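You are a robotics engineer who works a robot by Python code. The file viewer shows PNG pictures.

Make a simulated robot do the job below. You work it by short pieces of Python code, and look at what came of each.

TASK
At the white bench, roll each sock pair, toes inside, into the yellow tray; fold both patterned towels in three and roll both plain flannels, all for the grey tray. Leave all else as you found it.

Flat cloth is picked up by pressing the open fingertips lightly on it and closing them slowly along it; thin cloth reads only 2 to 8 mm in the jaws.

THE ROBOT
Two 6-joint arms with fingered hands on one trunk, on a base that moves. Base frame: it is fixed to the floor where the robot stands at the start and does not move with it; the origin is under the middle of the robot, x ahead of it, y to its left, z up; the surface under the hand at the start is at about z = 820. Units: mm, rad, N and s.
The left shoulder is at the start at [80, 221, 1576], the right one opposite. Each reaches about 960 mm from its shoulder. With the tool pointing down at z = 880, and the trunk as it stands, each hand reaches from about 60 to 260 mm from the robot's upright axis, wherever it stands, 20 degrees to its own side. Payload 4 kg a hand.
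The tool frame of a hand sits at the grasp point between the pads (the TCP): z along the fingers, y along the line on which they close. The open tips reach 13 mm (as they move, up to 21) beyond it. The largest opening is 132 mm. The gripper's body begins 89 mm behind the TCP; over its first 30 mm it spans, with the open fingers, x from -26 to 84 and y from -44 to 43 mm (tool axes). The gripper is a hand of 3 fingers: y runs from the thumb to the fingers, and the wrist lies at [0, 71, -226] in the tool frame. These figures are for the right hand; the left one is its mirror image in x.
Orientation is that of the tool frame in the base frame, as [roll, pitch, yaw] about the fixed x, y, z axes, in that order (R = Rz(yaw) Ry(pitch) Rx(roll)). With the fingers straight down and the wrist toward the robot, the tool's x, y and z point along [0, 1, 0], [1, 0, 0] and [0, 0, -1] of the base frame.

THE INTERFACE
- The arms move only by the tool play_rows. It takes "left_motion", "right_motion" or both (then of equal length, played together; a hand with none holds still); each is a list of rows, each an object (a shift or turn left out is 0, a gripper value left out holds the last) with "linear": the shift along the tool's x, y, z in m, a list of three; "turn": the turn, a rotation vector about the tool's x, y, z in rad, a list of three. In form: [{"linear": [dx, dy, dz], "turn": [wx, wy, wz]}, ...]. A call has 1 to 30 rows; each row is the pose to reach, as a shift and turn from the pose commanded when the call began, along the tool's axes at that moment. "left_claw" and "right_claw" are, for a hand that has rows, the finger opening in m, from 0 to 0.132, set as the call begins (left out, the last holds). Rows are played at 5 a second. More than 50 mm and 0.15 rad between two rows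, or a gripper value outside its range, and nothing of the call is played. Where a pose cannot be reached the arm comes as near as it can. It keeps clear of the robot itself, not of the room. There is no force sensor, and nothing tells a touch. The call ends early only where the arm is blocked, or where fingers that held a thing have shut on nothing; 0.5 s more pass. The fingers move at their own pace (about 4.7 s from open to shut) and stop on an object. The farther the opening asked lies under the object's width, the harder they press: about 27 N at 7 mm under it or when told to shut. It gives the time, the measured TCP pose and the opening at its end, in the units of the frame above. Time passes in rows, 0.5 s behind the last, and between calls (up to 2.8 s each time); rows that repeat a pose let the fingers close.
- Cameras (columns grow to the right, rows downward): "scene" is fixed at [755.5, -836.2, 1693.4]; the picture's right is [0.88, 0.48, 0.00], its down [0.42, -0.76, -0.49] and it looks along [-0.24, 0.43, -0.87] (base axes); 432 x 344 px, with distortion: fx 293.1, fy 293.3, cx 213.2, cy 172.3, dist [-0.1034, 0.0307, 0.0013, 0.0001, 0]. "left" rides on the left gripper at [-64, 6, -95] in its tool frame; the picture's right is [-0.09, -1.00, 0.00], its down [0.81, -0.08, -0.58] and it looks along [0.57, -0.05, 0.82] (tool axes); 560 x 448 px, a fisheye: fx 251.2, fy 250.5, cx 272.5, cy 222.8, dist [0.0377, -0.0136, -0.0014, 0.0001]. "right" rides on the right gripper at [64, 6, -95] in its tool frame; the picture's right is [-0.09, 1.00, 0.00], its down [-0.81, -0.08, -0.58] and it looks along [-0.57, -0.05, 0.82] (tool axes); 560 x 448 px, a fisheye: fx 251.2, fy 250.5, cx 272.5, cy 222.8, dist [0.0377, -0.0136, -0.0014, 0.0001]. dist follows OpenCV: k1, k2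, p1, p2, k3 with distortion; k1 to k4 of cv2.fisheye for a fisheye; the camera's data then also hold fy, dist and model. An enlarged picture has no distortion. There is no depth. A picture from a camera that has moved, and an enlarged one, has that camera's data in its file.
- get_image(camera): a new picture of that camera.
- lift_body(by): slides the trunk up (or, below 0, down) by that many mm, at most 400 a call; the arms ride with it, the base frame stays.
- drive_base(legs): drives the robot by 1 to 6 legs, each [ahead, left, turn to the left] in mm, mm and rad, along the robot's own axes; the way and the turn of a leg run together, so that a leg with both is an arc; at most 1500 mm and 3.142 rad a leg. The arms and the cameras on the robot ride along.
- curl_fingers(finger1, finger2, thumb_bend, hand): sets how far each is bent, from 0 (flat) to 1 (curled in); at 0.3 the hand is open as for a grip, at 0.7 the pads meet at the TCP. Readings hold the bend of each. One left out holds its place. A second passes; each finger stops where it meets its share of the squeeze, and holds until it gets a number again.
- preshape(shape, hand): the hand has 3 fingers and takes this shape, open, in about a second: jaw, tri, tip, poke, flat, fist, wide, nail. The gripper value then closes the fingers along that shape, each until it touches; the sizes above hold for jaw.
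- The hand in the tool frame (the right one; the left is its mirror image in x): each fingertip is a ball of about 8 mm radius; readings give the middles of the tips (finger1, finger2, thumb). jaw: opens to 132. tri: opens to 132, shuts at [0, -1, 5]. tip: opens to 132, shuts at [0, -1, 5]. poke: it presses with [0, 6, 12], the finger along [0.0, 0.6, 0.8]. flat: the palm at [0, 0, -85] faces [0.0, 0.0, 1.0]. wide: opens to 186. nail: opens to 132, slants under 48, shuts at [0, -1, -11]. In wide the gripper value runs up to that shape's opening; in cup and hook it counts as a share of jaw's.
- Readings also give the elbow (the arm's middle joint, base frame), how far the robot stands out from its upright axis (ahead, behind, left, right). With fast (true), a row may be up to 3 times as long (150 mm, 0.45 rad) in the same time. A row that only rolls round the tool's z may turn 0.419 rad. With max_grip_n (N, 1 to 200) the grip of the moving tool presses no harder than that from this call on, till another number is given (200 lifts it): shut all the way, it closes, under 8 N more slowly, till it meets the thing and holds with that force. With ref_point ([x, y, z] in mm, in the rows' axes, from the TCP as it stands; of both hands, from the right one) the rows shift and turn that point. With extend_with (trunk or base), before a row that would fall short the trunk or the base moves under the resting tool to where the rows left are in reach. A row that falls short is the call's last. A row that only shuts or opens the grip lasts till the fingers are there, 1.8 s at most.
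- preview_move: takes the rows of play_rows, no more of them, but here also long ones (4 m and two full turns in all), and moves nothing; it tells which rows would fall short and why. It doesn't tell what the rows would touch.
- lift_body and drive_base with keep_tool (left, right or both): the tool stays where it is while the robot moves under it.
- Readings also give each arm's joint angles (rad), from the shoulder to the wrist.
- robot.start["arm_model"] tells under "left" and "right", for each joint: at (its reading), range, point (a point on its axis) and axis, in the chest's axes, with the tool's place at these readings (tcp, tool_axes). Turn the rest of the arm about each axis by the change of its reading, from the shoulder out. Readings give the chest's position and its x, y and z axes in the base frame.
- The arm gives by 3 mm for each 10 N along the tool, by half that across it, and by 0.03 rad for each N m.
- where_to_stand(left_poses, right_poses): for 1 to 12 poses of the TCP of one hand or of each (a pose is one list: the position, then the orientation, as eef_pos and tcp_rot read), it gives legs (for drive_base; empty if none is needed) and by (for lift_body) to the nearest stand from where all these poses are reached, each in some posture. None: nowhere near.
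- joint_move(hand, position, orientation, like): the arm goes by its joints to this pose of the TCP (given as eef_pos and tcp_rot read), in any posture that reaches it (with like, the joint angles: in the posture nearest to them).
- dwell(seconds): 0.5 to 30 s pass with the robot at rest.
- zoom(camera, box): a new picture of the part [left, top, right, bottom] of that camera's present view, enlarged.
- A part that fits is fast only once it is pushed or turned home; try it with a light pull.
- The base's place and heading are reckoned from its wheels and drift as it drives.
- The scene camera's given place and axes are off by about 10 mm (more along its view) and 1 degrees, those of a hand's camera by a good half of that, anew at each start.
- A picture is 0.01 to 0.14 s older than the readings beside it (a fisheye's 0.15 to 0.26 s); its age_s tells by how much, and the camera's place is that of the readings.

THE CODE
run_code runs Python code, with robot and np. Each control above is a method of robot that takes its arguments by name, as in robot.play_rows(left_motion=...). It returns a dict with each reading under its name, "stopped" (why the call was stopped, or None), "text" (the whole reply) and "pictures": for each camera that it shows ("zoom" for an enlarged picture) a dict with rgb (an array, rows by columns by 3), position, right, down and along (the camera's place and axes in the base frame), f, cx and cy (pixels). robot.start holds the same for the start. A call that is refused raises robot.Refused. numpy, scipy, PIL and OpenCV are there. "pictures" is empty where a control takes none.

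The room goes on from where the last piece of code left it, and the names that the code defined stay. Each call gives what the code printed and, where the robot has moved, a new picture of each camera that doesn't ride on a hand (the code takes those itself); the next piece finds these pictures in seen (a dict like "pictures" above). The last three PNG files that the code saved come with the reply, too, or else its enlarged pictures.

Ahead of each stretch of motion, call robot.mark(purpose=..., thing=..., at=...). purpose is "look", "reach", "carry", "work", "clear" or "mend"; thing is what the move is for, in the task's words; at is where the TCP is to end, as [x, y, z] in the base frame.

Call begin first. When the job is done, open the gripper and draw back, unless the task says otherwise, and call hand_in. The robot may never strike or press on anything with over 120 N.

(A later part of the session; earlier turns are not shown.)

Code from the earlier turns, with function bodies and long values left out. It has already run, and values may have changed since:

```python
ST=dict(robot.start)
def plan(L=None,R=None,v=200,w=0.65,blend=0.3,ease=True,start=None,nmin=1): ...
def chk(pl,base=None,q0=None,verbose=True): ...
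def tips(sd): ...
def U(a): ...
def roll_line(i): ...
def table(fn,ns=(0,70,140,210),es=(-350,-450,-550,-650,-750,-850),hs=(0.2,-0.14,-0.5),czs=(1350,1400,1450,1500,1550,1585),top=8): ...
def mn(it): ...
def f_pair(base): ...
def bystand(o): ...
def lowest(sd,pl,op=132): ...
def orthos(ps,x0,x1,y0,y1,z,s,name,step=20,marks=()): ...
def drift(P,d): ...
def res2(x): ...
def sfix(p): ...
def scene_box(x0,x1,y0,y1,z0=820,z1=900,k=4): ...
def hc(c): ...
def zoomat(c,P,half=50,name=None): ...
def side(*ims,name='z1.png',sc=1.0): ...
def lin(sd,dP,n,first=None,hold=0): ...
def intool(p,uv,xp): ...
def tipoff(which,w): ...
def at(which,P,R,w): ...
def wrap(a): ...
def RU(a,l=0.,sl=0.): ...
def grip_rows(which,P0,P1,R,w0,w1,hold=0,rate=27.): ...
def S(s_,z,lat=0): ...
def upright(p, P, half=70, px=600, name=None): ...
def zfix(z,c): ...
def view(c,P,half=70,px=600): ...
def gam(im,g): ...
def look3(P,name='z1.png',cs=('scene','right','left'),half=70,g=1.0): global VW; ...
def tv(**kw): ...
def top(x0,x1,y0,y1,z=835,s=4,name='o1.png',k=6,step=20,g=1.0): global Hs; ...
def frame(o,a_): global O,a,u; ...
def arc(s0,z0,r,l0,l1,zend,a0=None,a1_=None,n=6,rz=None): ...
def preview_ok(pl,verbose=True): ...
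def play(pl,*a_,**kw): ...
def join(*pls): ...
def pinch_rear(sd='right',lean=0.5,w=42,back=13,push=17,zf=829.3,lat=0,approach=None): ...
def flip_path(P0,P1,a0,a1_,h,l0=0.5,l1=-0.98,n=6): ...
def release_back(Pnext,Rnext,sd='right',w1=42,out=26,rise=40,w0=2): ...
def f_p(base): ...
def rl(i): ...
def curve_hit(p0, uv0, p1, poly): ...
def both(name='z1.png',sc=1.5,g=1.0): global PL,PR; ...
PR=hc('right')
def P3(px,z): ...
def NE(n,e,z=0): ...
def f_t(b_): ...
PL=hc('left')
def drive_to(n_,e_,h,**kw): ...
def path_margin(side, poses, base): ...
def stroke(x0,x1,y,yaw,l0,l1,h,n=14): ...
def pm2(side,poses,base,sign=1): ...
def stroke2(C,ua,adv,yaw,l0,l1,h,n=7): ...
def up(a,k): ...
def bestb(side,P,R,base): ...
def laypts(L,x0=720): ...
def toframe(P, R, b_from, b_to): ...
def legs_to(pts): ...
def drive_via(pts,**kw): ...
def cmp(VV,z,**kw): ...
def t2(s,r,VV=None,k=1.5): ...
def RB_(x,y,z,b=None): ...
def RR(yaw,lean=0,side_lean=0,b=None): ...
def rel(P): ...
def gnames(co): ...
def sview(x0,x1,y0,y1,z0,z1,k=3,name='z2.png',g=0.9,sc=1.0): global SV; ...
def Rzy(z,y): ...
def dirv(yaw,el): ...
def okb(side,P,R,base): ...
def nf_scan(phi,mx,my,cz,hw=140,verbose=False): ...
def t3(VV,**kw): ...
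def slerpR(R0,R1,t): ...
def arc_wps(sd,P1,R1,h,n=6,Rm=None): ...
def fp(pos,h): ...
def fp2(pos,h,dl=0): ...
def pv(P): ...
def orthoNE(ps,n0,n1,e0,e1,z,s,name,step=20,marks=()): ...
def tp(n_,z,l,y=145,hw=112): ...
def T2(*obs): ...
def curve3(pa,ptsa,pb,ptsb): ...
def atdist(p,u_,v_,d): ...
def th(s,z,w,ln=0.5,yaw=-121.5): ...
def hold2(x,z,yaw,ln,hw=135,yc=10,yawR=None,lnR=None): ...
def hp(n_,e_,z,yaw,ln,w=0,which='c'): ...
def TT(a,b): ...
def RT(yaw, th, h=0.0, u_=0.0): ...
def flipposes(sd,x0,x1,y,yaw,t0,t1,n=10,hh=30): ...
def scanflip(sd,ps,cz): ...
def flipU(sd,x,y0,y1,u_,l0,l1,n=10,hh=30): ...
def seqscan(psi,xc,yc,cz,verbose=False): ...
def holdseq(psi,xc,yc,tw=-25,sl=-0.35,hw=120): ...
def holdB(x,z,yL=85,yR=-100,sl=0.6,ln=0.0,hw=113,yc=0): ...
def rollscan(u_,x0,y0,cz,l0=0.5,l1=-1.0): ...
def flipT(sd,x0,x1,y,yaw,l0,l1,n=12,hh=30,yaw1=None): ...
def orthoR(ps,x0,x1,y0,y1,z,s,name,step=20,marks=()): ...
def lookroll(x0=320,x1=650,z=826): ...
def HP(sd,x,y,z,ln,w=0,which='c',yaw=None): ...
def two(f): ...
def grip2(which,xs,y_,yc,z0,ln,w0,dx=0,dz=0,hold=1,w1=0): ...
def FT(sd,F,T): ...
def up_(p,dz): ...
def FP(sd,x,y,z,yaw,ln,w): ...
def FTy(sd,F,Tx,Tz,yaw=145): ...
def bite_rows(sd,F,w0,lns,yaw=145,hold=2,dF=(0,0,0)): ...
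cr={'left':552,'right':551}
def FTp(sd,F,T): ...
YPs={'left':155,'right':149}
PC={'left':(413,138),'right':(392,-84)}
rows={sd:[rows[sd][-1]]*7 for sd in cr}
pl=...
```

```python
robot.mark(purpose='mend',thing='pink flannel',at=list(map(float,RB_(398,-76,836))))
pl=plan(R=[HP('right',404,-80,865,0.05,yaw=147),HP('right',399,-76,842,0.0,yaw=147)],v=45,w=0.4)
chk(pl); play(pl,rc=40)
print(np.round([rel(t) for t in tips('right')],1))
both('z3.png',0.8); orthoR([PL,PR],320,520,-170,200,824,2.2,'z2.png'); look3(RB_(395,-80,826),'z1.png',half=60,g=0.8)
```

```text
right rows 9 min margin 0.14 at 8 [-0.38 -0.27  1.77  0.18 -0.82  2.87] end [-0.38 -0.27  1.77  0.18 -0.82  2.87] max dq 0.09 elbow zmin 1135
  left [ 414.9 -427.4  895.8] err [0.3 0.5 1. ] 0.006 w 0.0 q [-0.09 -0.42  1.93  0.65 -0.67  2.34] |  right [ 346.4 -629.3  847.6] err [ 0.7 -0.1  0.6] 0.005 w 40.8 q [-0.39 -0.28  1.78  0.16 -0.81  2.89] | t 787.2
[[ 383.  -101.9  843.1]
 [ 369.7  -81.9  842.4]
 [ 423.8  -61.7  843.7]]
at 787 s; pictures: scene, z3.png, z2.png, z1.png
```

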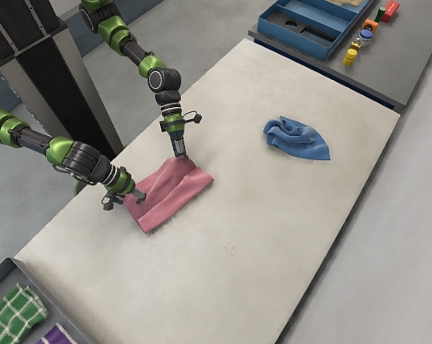

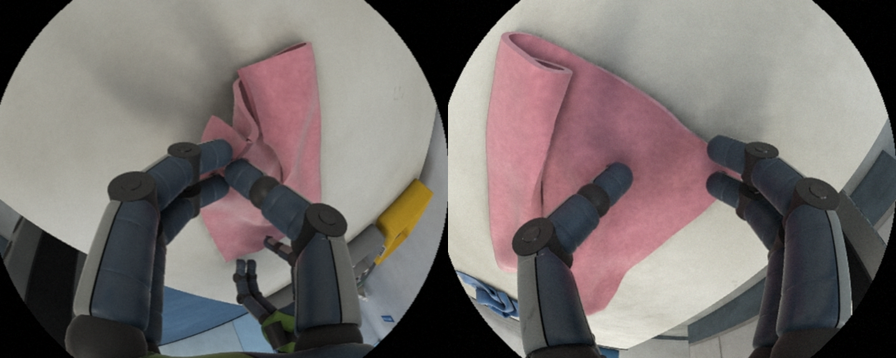

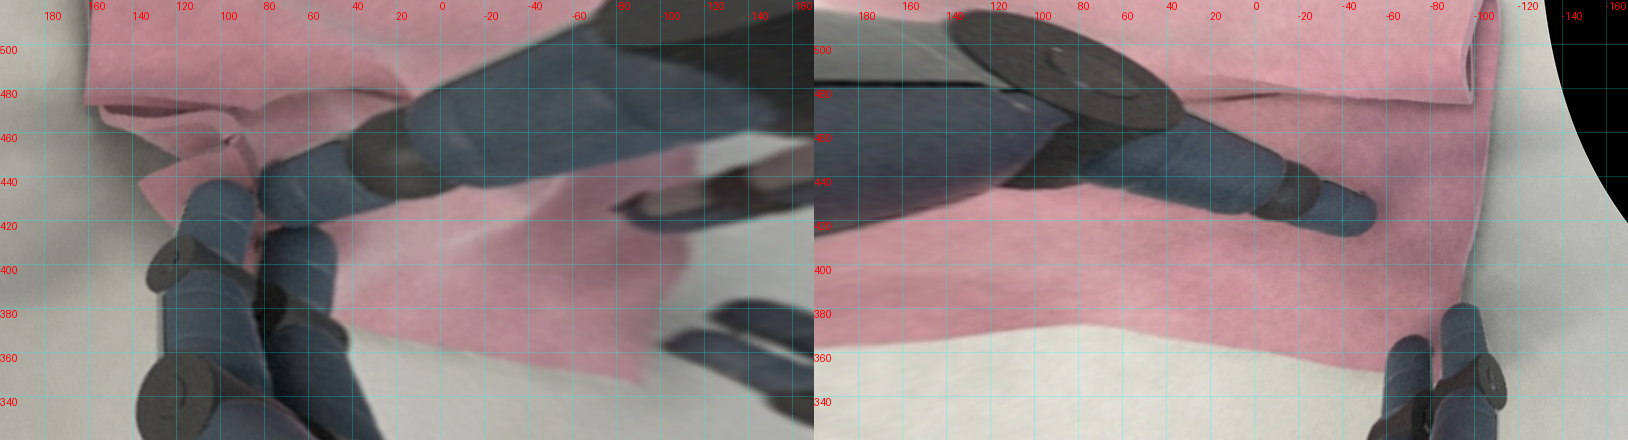

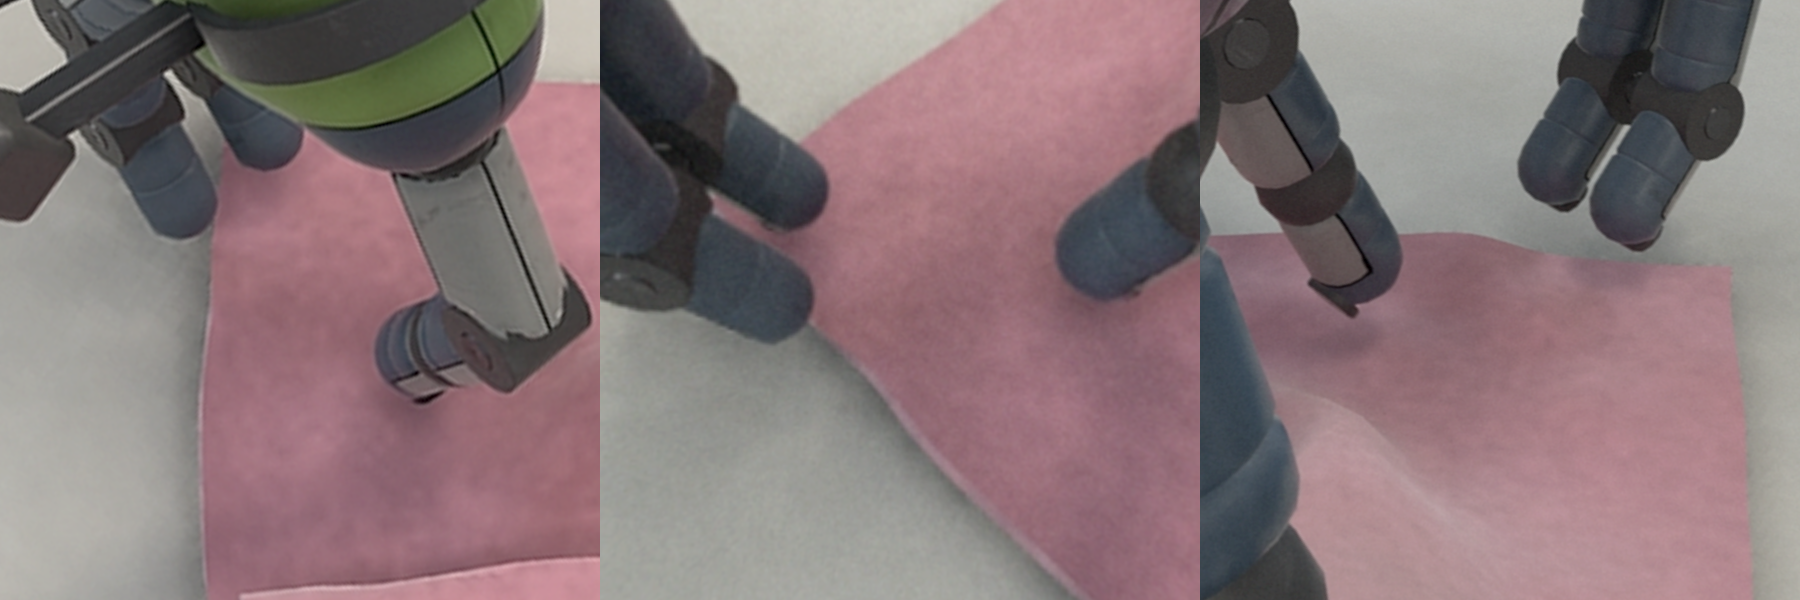

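```python
c_=(392,-60)
rows={'right':[HP('right',396,-68,840,0,yaw=147),HP('right',393,-61,837,0,yaw=147),HP('right',*c_,832,0,yaw=147),HP('right',*c_,829.5,0,yaw=147)]}
chk(rows); play(rows)
print(np.round([rel(t) for t in tips('right')],1))
play({'right':[rows['right'][-1]]*9},rc=0)
print(np.round([rel(t) for t in tips('right')],1))
look3(RB_(392,-62,832),'z1.png',half=55,g=0.8)
```

```text
right rows 4 min margin 0.05 at 2 [-0.44 -0.27  1.73  0.12 -0.78  2.95] end [-0.44 -0.26  1.73  0.13 -0.77  2.95] max dq 0.04 elbow zmin 1135
  left [ 414.7 -427.4  895.8] err [0.1 0.5 1. ] 0.006 w 0.0 q [-0.09 -0.42  1.93  0.65 -0.67  2.34] |  right [ 343.7 -611.4  837.1] err [ 0.7 -0.2  2.6] 0.007 w 39.6 q [-0.45 -0.27  1.74  0.1  -0.77  2.97] | t 788.6
[[376.3 -84.4 832.7]
 [363.  -64.4 831.8]
 [417.1 -44.1 833.2]]
  left [ 414.6 -427.4  895.9] err [-0.   0.5  1.1] 0.006 w 0.0 q [-0.09 -0.42  1.93  0.65 -0.67  2.34] |  right [ 343.9 -610.9  837. ] err [0.9 0.3 2.5] 0.006 w 1.9 q [-0.45 -0.27  1.74  0.11 -0.77  2.97] | t 792.8
[[393.7 -71.9 832.2]
 [381.4 -52.2 832.4]
 [402.6 -52.8 833. ]]
at 793 s; pictures: scene, z1.png
```

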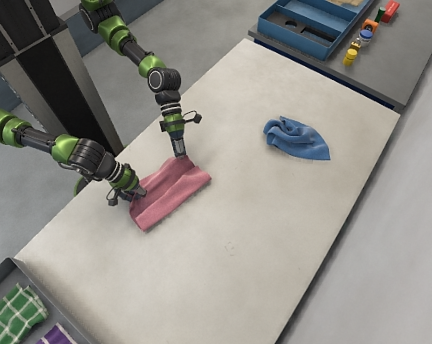

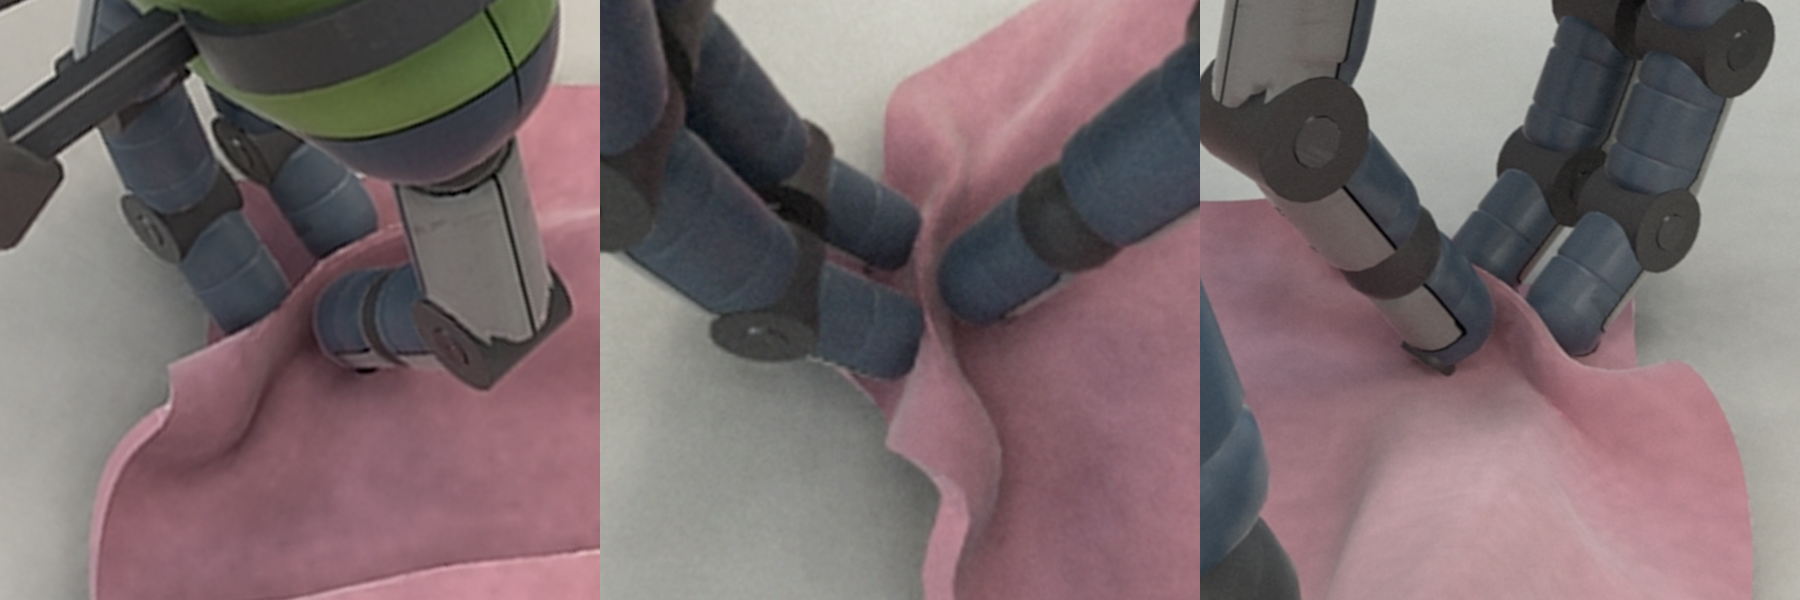

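```python
robot.mark(purpose='work',thing='pink flannel',at=list(map(float,RB_(430,8,1085))))
pl=plan(L=[HP('left',421,134,893,0.3,yaw=148),HP('left',425,128,925,0.35,yaw=147),HP('left',432,120,1000,0.5,yaw=144),HP('left',430,116,1085,0.6,yaw=141)],
        R=[HP('right',405,-74,865,0.15,yaw=146),HP('right',425,-87,925,0.35,yaw=145),HP('right',432,-95,1000,0.5,yaw=143),HP('right',430,-99,1085,0.6,yaw=141)],v=110,w=0.45)
chk(pl)
print(np.round([np.linalg.norm((a_[0]+a_[1]@tipoff('c',0))-(b_[0]+b_[1]@tipoff('c',0))) for a_,b_ in zip(pl['left'],pl['right'])],0))
play(pl)
C=np.array([RB_(x_,y_,820) for x_ in (380,520) for y_ in (-160,170)])
sview(C[:,0].min(),C[:,0].max(),C[:,1].min(),C[:,1].max(),820,1120,k=4,name='z1.png',g=0.8,sc=1.3); both('z3.png',1.3,0.8)
```

```text
left rows 15 min margin 0.18 at 14 [ 0.05 -0.47  2.38  0.91 -0.95  2.26] end [ 0.05 -0.47  2.38  0.91 -0.95  2.26] max dq 0.05 elbow zmin 1149
right rows 15 min margin 0.08 at 0 [-0.43 -0.27  1.74  0.14 -0.77  2.93] end [ 0.01 -0.47  2.38  0.88 -0.92  2.29] max dq 0.10 elbow zmin 1136
[206. 207. 209. 211. 213. 214. 215. 215. 215. 215. 215. 215. 215. 215. 215.]
  left [ 419.6 -447.3 1090.3] err [0.4 0.3 1.2] 0.005 w 0.0 q [ 0.06 -0.47  2.39  0.92 -0.96  2.25] |  right [ 368.2 -659.2 1089.5] err [0.3 0.8 0.4] 0.005 w 1.9 q [-0.   -0.48  2.39  0.86 -0.91  2.3 ] | t 796.4
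(741, 656, 3)
at 798 s; pictures: scene, z1.png, z3.png
```

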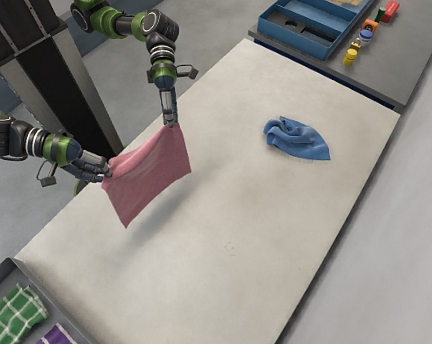

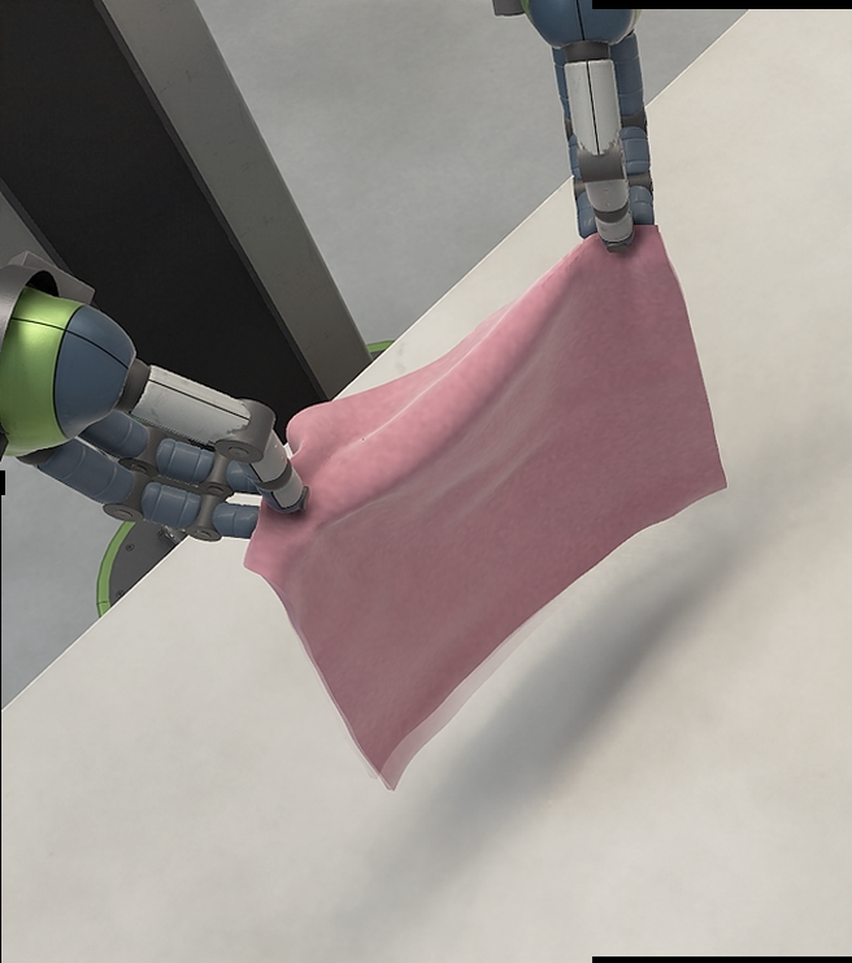

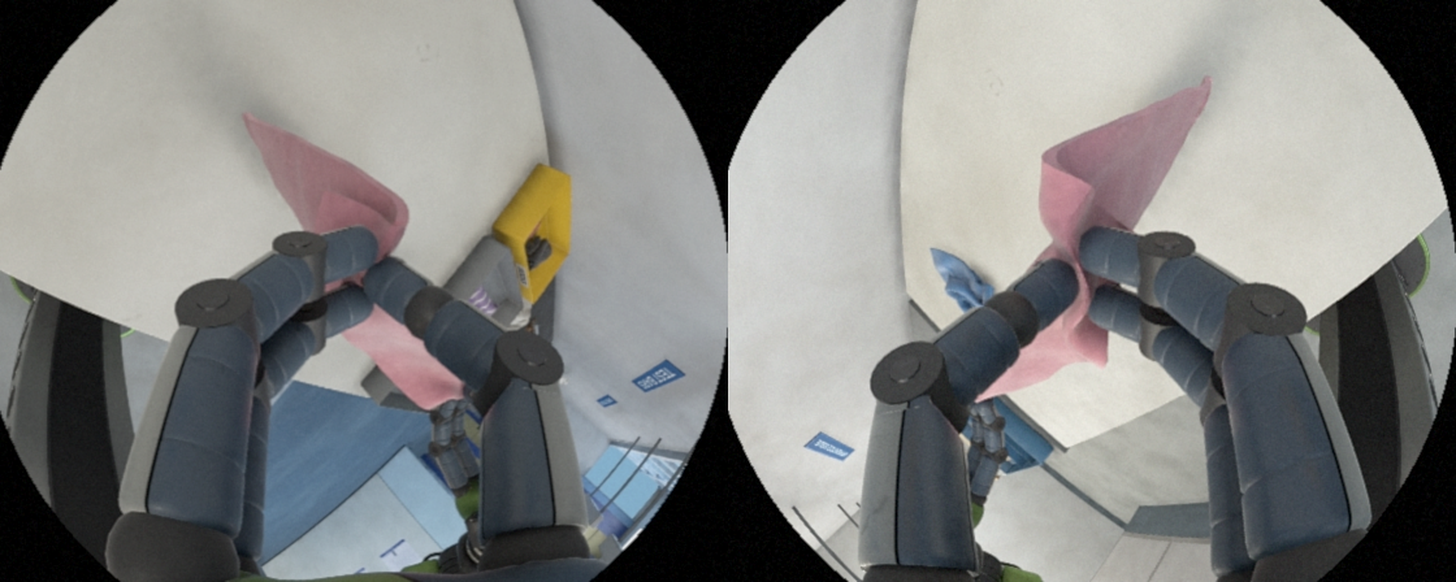

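```python
look3(RB_(420,8,1065),'z1.png',half=100,g=0.8)
look3(RB_(425,-90,1070),'z2.png',half=55,g=0.8)
look3(RB_(425,110,1070),'z3.png',half=55,g=0.8)
```

```text
at 798 s; pictures: z1.png, z2.png, z3.png
```

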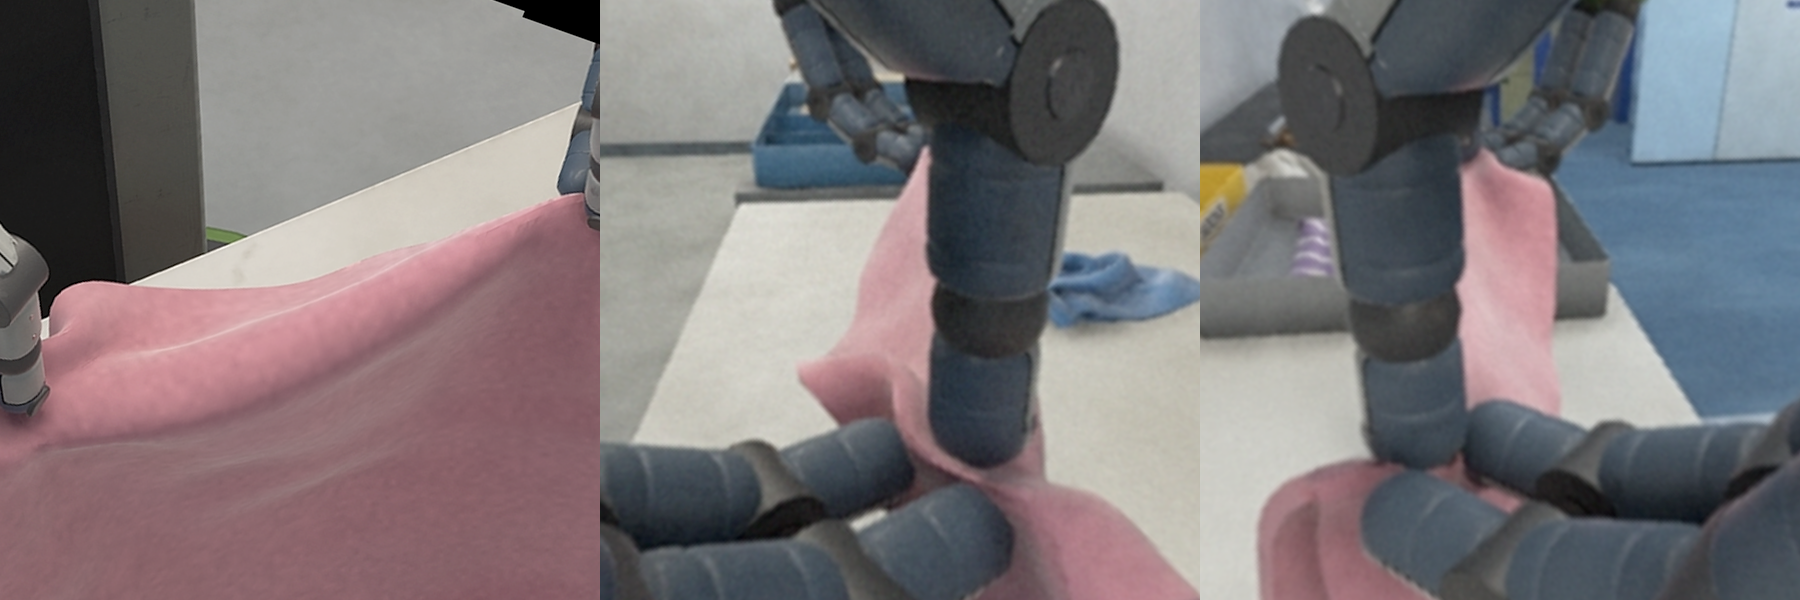

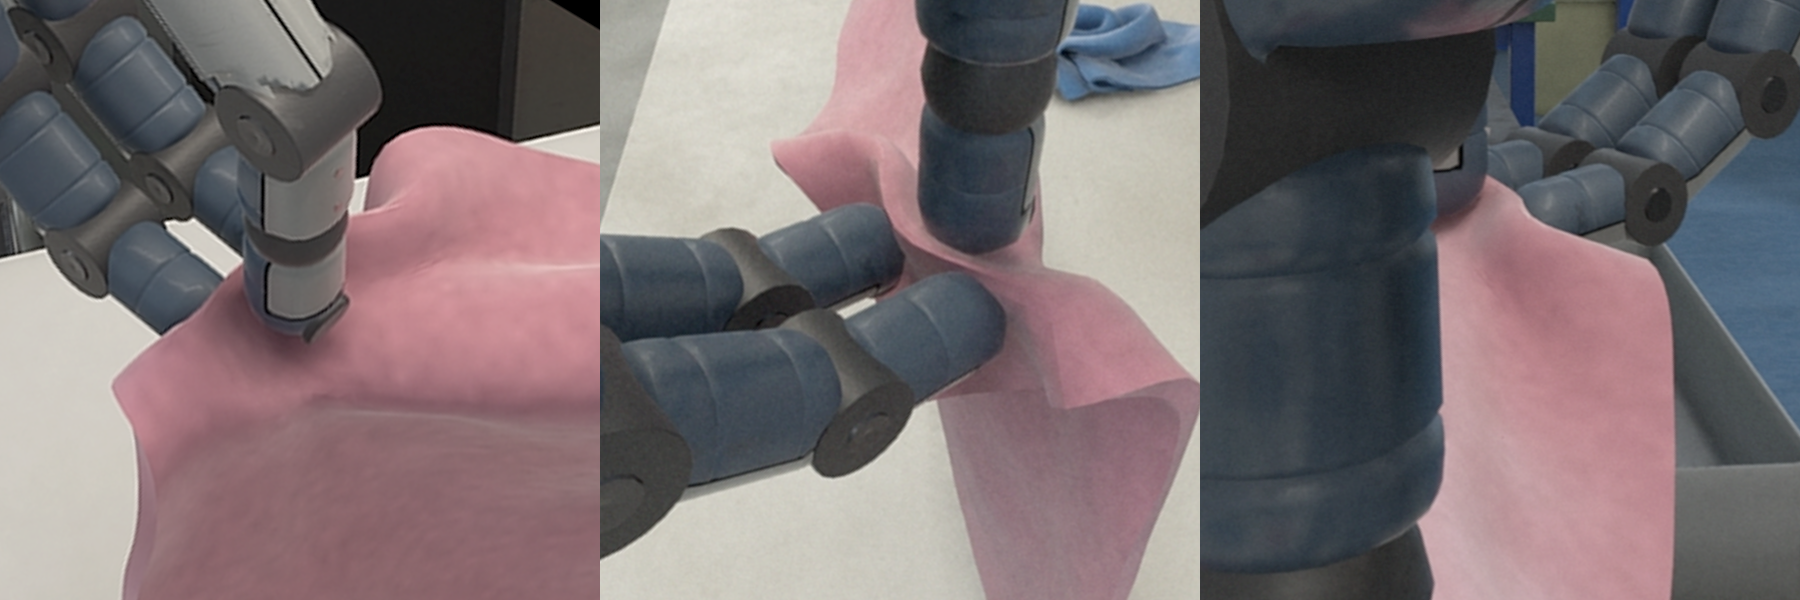

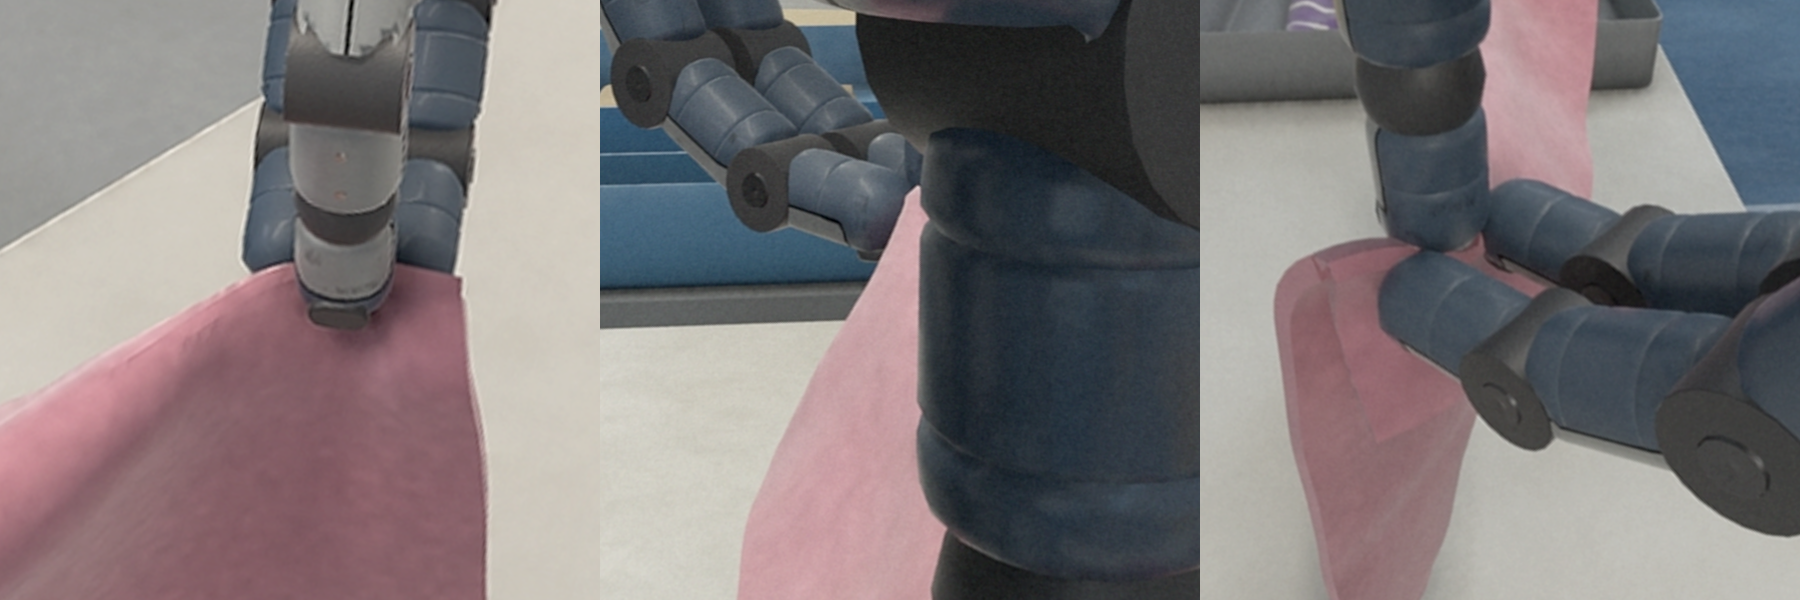

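```python
YC=8
def HH(x,z,ln,hw,yl=150,yr=145): return HP('left',x,YC+hw,z,ln,yaw=yl),HP('right',x,YC-hw,z,ln,yaw=yr)
def pl2(ws,**kw): return plan(L=[w_[0] for w_ in ws],R=[w_[1] for w_ in ws],**kw)
ws=[HH(398,1078,0.6,108,141,141),HH(418,1050,0.55,108.5,143,142),HH(470,1008,0.45,109,146,144),HH(560,925,0.25,109.5,150,146),HH(622,862,0.05,110,152,147),HH(642,839,0.0,110,152,147)]
pl=pl2(ws,v=110,w=0.45); chk(pl); print(preview_ok(pl))
```

```text
left rows 20 min margin 0.16 at 1 [ 0.05 -0.52  2.4   0.93 -0.93  2.23] end [-0.15  0.38  1.    0.33 -0.74  2.63] max dq 0.14 elbow zmin 1130
right rows 20 min margin 0.16 at 1 [ 0.01 -0.52  2.4   0.9  -0.9   2.25] end [-0.15  0.39  0.98  0.4  -0.76  2.51] max dq 0.14 elbow zmin 1130
True
at 798 s; pictures: scene
```

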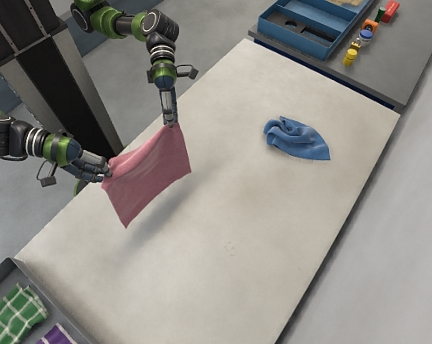

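```python
robot.mark(purpose='work',thing='pink flannel',at=list(map(float,RB_(642,8,842))))
ws=[HH(398,1078,0.6,108,141,141),HH(418,1050,0.55,108.5,143,142),HH(470,1008,0.45,109,146,144),HH(560,925,0.25,109.5,153,146)]
pl=pl2(ws,v=100,w=0.45); chk(pl); play(pl)
lookroll(350,680,824)
```

```text
left rows 16 min margin 0.16 at 2 [ 0.05 -0.56  2.41  0.94 -0.91  2.2 ] end [-0.14 -0.04  1.72  0.38 -0.8   2.67] max dq 0.07 elbow zmin 1130
right rows 16 min margin 0.16 at 2 [ 0.01 -0.56  2.41  0.92 -0.88  2.22] end [-0.12 -0.02  1.7   0.51 -0.86  2.49] max dq 0.07 elbow zmin 1130
  left [ 546.7 -478.4  930. ] err [ 0.  -0.3  0.2] 0.007 w 0.0 q [-0.14 -0.04  1.73  0.38 -0.81  2.67] |  right [ 496.2 -691.9  930.2] err [1.1 0.3 0.4] 0.003 w 1.9 q [-0.12 -0.03  1.71  0.51 -0.86  2.5 ] | t 801.8
(707, 753, 3)
at 802 s; pictures: scene, z1.png, z3.png, z2.png
```

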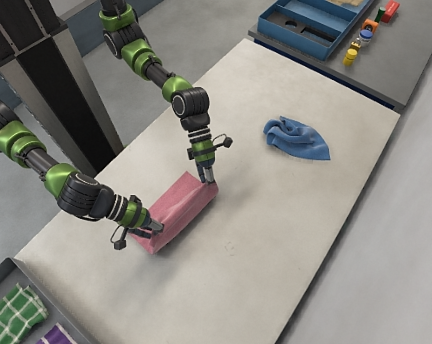

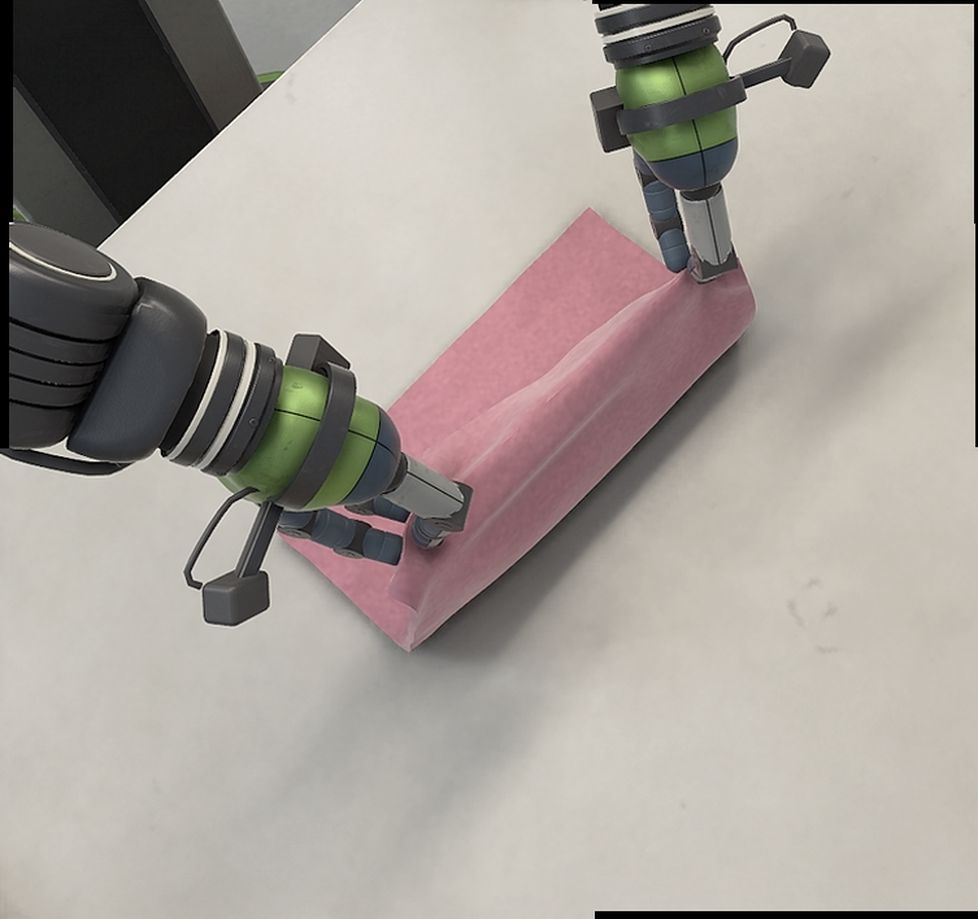

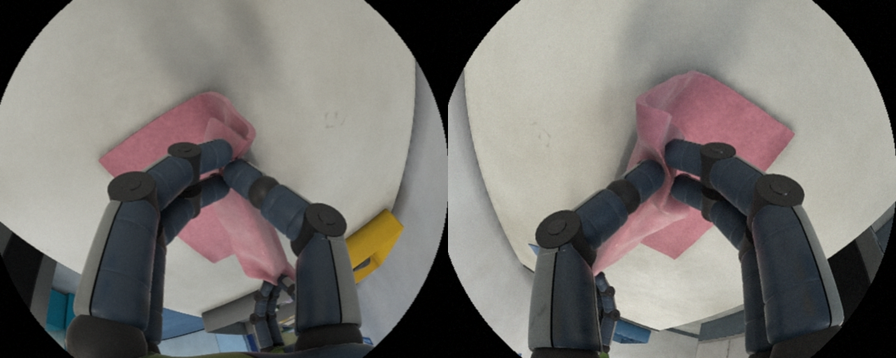

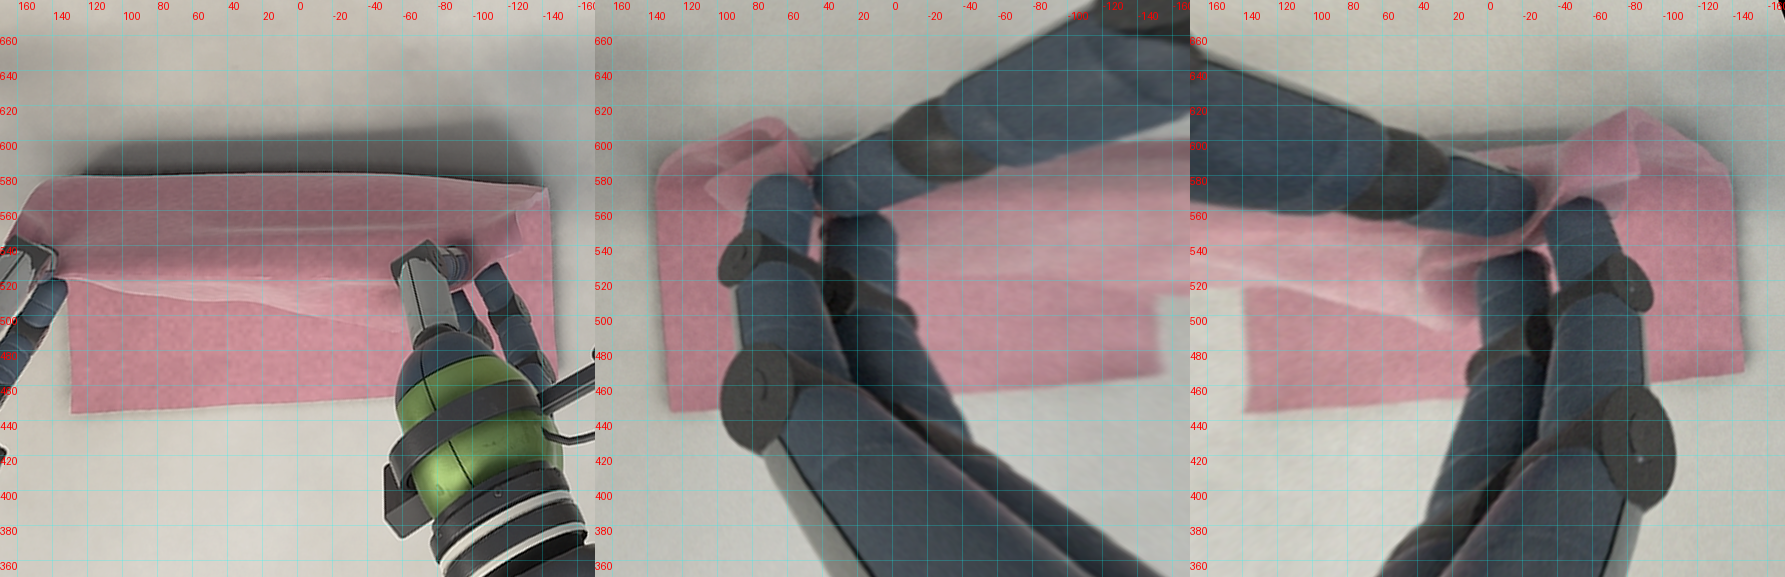

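```python
b=tuple(ST['robot x, y, heading'])
for (x,z,ln,yaw) in [(680,840,0,155),(700,838,0,155),(700,838,0,165),(700,838,0.2,155),(700,838,-0.2,155),(715,838,0,155),(690,870,0.4,155),(670,860,0.8,155),(650,848,0.9,155),(650,848,0.9,160)]:
    out=[]
    for cz in (1380,1422,1460,1507):
        p=HP('left',x,118,z,ln,yaw=yaw); out.append(round(float(bestb('left',p[0],p[1],(*b,cz))),2))
    print(x,z,ln,yaw,out)
```

```text
680 840 0 155 [0.2, 0.24, 0.28, 0.36]
700 838 0 155 [0.22, 0.26, 0.31, 0.27]
700 838 0 165 [-0.01, 0.0, 0.02, 0.07]
700 838 0.2 155 [0.3, 0.37, 0.45, 0.55]
700 838 -0.2 155 [0.18, 0.2, 0.13, -1.0]
715 838 0 155 [0.23, 0.28, 0.34, -1.0]
690 870 0.4 155 [0.38, 0.47, 0.59, 0.81]
670 860 0.8 155 [1.04, 1.16, 0.91, 0.62]
650 848 0.9 155 [1.02, 0.77, 0.59, 0.4]
650 848 0.9 160 [0.9, 0.57, 0.37, 0.21]
at 802 s; pictures: none, as the robot has not moved
```

```python
YC=6
ws=[HH(630,882,0.18,109.5,157,148),HH(685,850,0.12,110,160,150),HH(702,839,0.1,110,160,150)]
pl=pl2(ws,v=100,w=0.45); chk(pl); play(pl)
lookroll(430,760,828)
```

```text
left rows 11 min margin 0.23 at 7 [-0.15  0.36  1.05  0.28 -0.6   2.77] end [-0.15  0.52  0.74  0.31 -0.49  2.72] max dq 0.15 elbow zmin 1131
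right rows 11 min margin 0.48 at 10 [-0.12  0.55  0.7   0.56 -0.56  2.37] end [-0.12  0.55  0.7   0.56 -0.56  2.37] max dq 0.15 elbow zmin 1132
  left [ 685.1 -514.3  844.2] err [ 0.2 -0.9  0.2] 0.007 w 0.0 q [-0.15  0.51  0.77  0.32 -0.51  2.71] |  right [ 633.7 -727.   844.5] err [0.5 0.7 0.5] 0.008 w 2.2 q [-0.12  0.52  0.75  0.54 -0.57  2.38] | t 804.6
(745, 777, 3)
at 805 s; pictures: scene, z1.png, z3.png, z2.png
```

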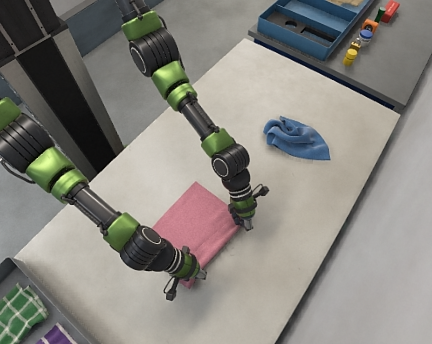

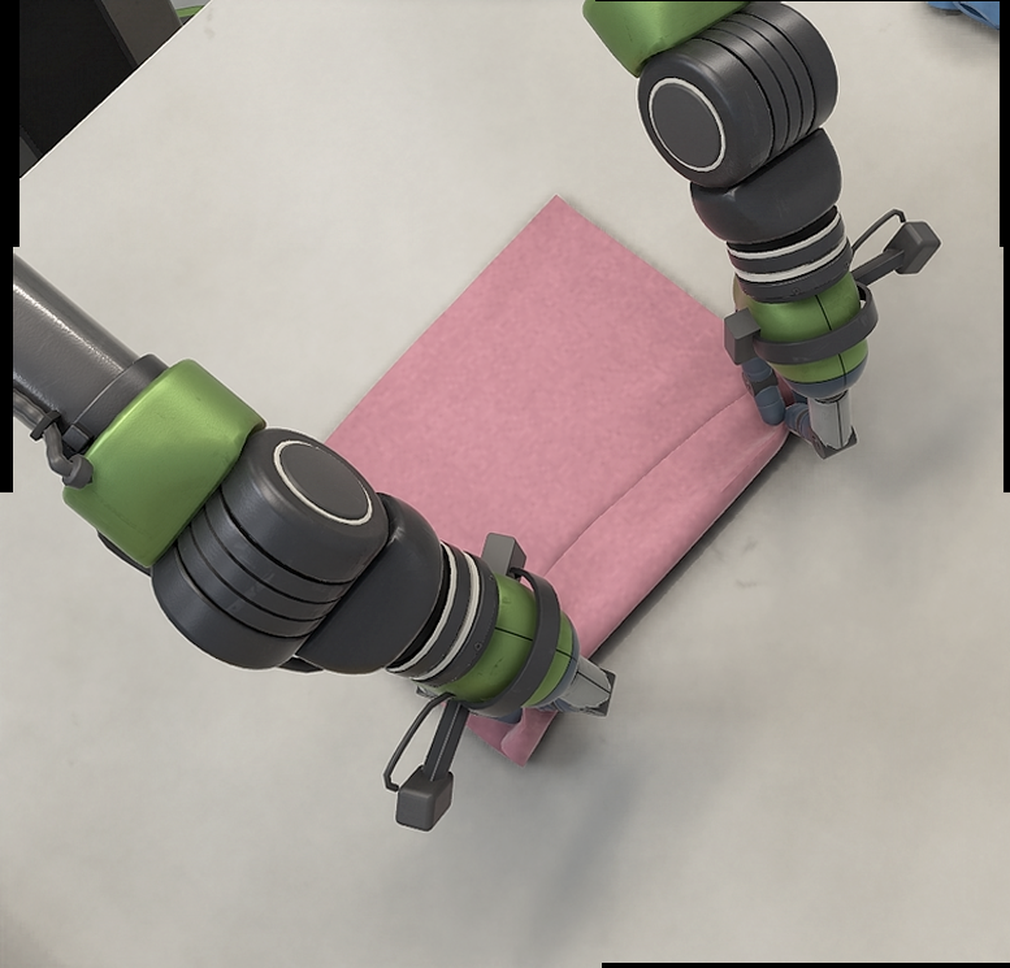

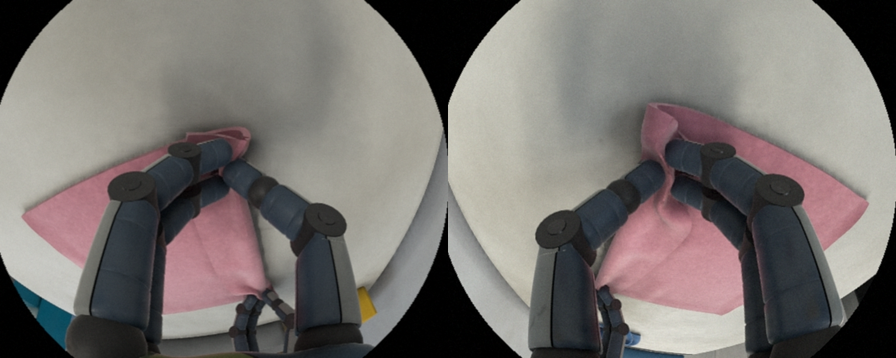

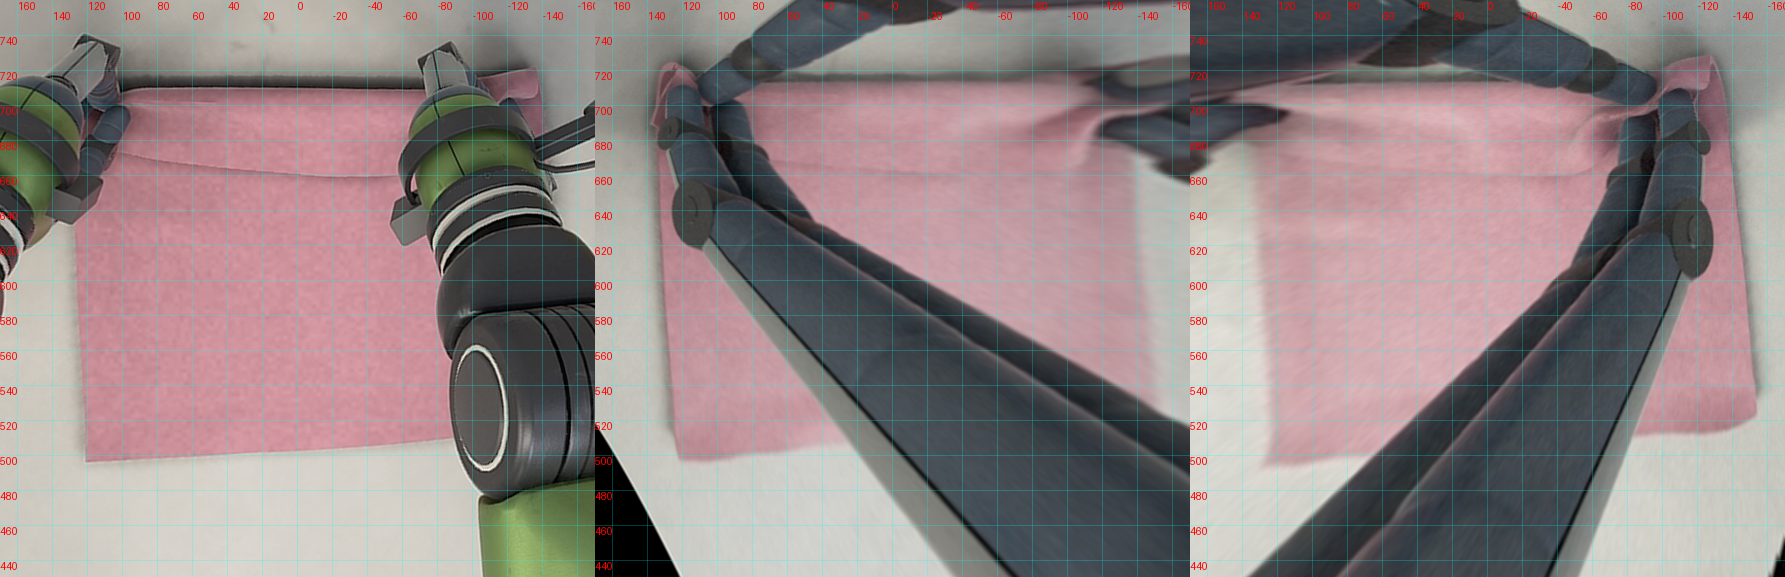

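```python
look3(RB_(690,-105,830),'z1.png',half=55,g=0.8)
look3(RB_(690,112,830),'z2.png',half=55,g=0.8)
```

```text
at 805 s; pictures: z1.png, z2.png
```

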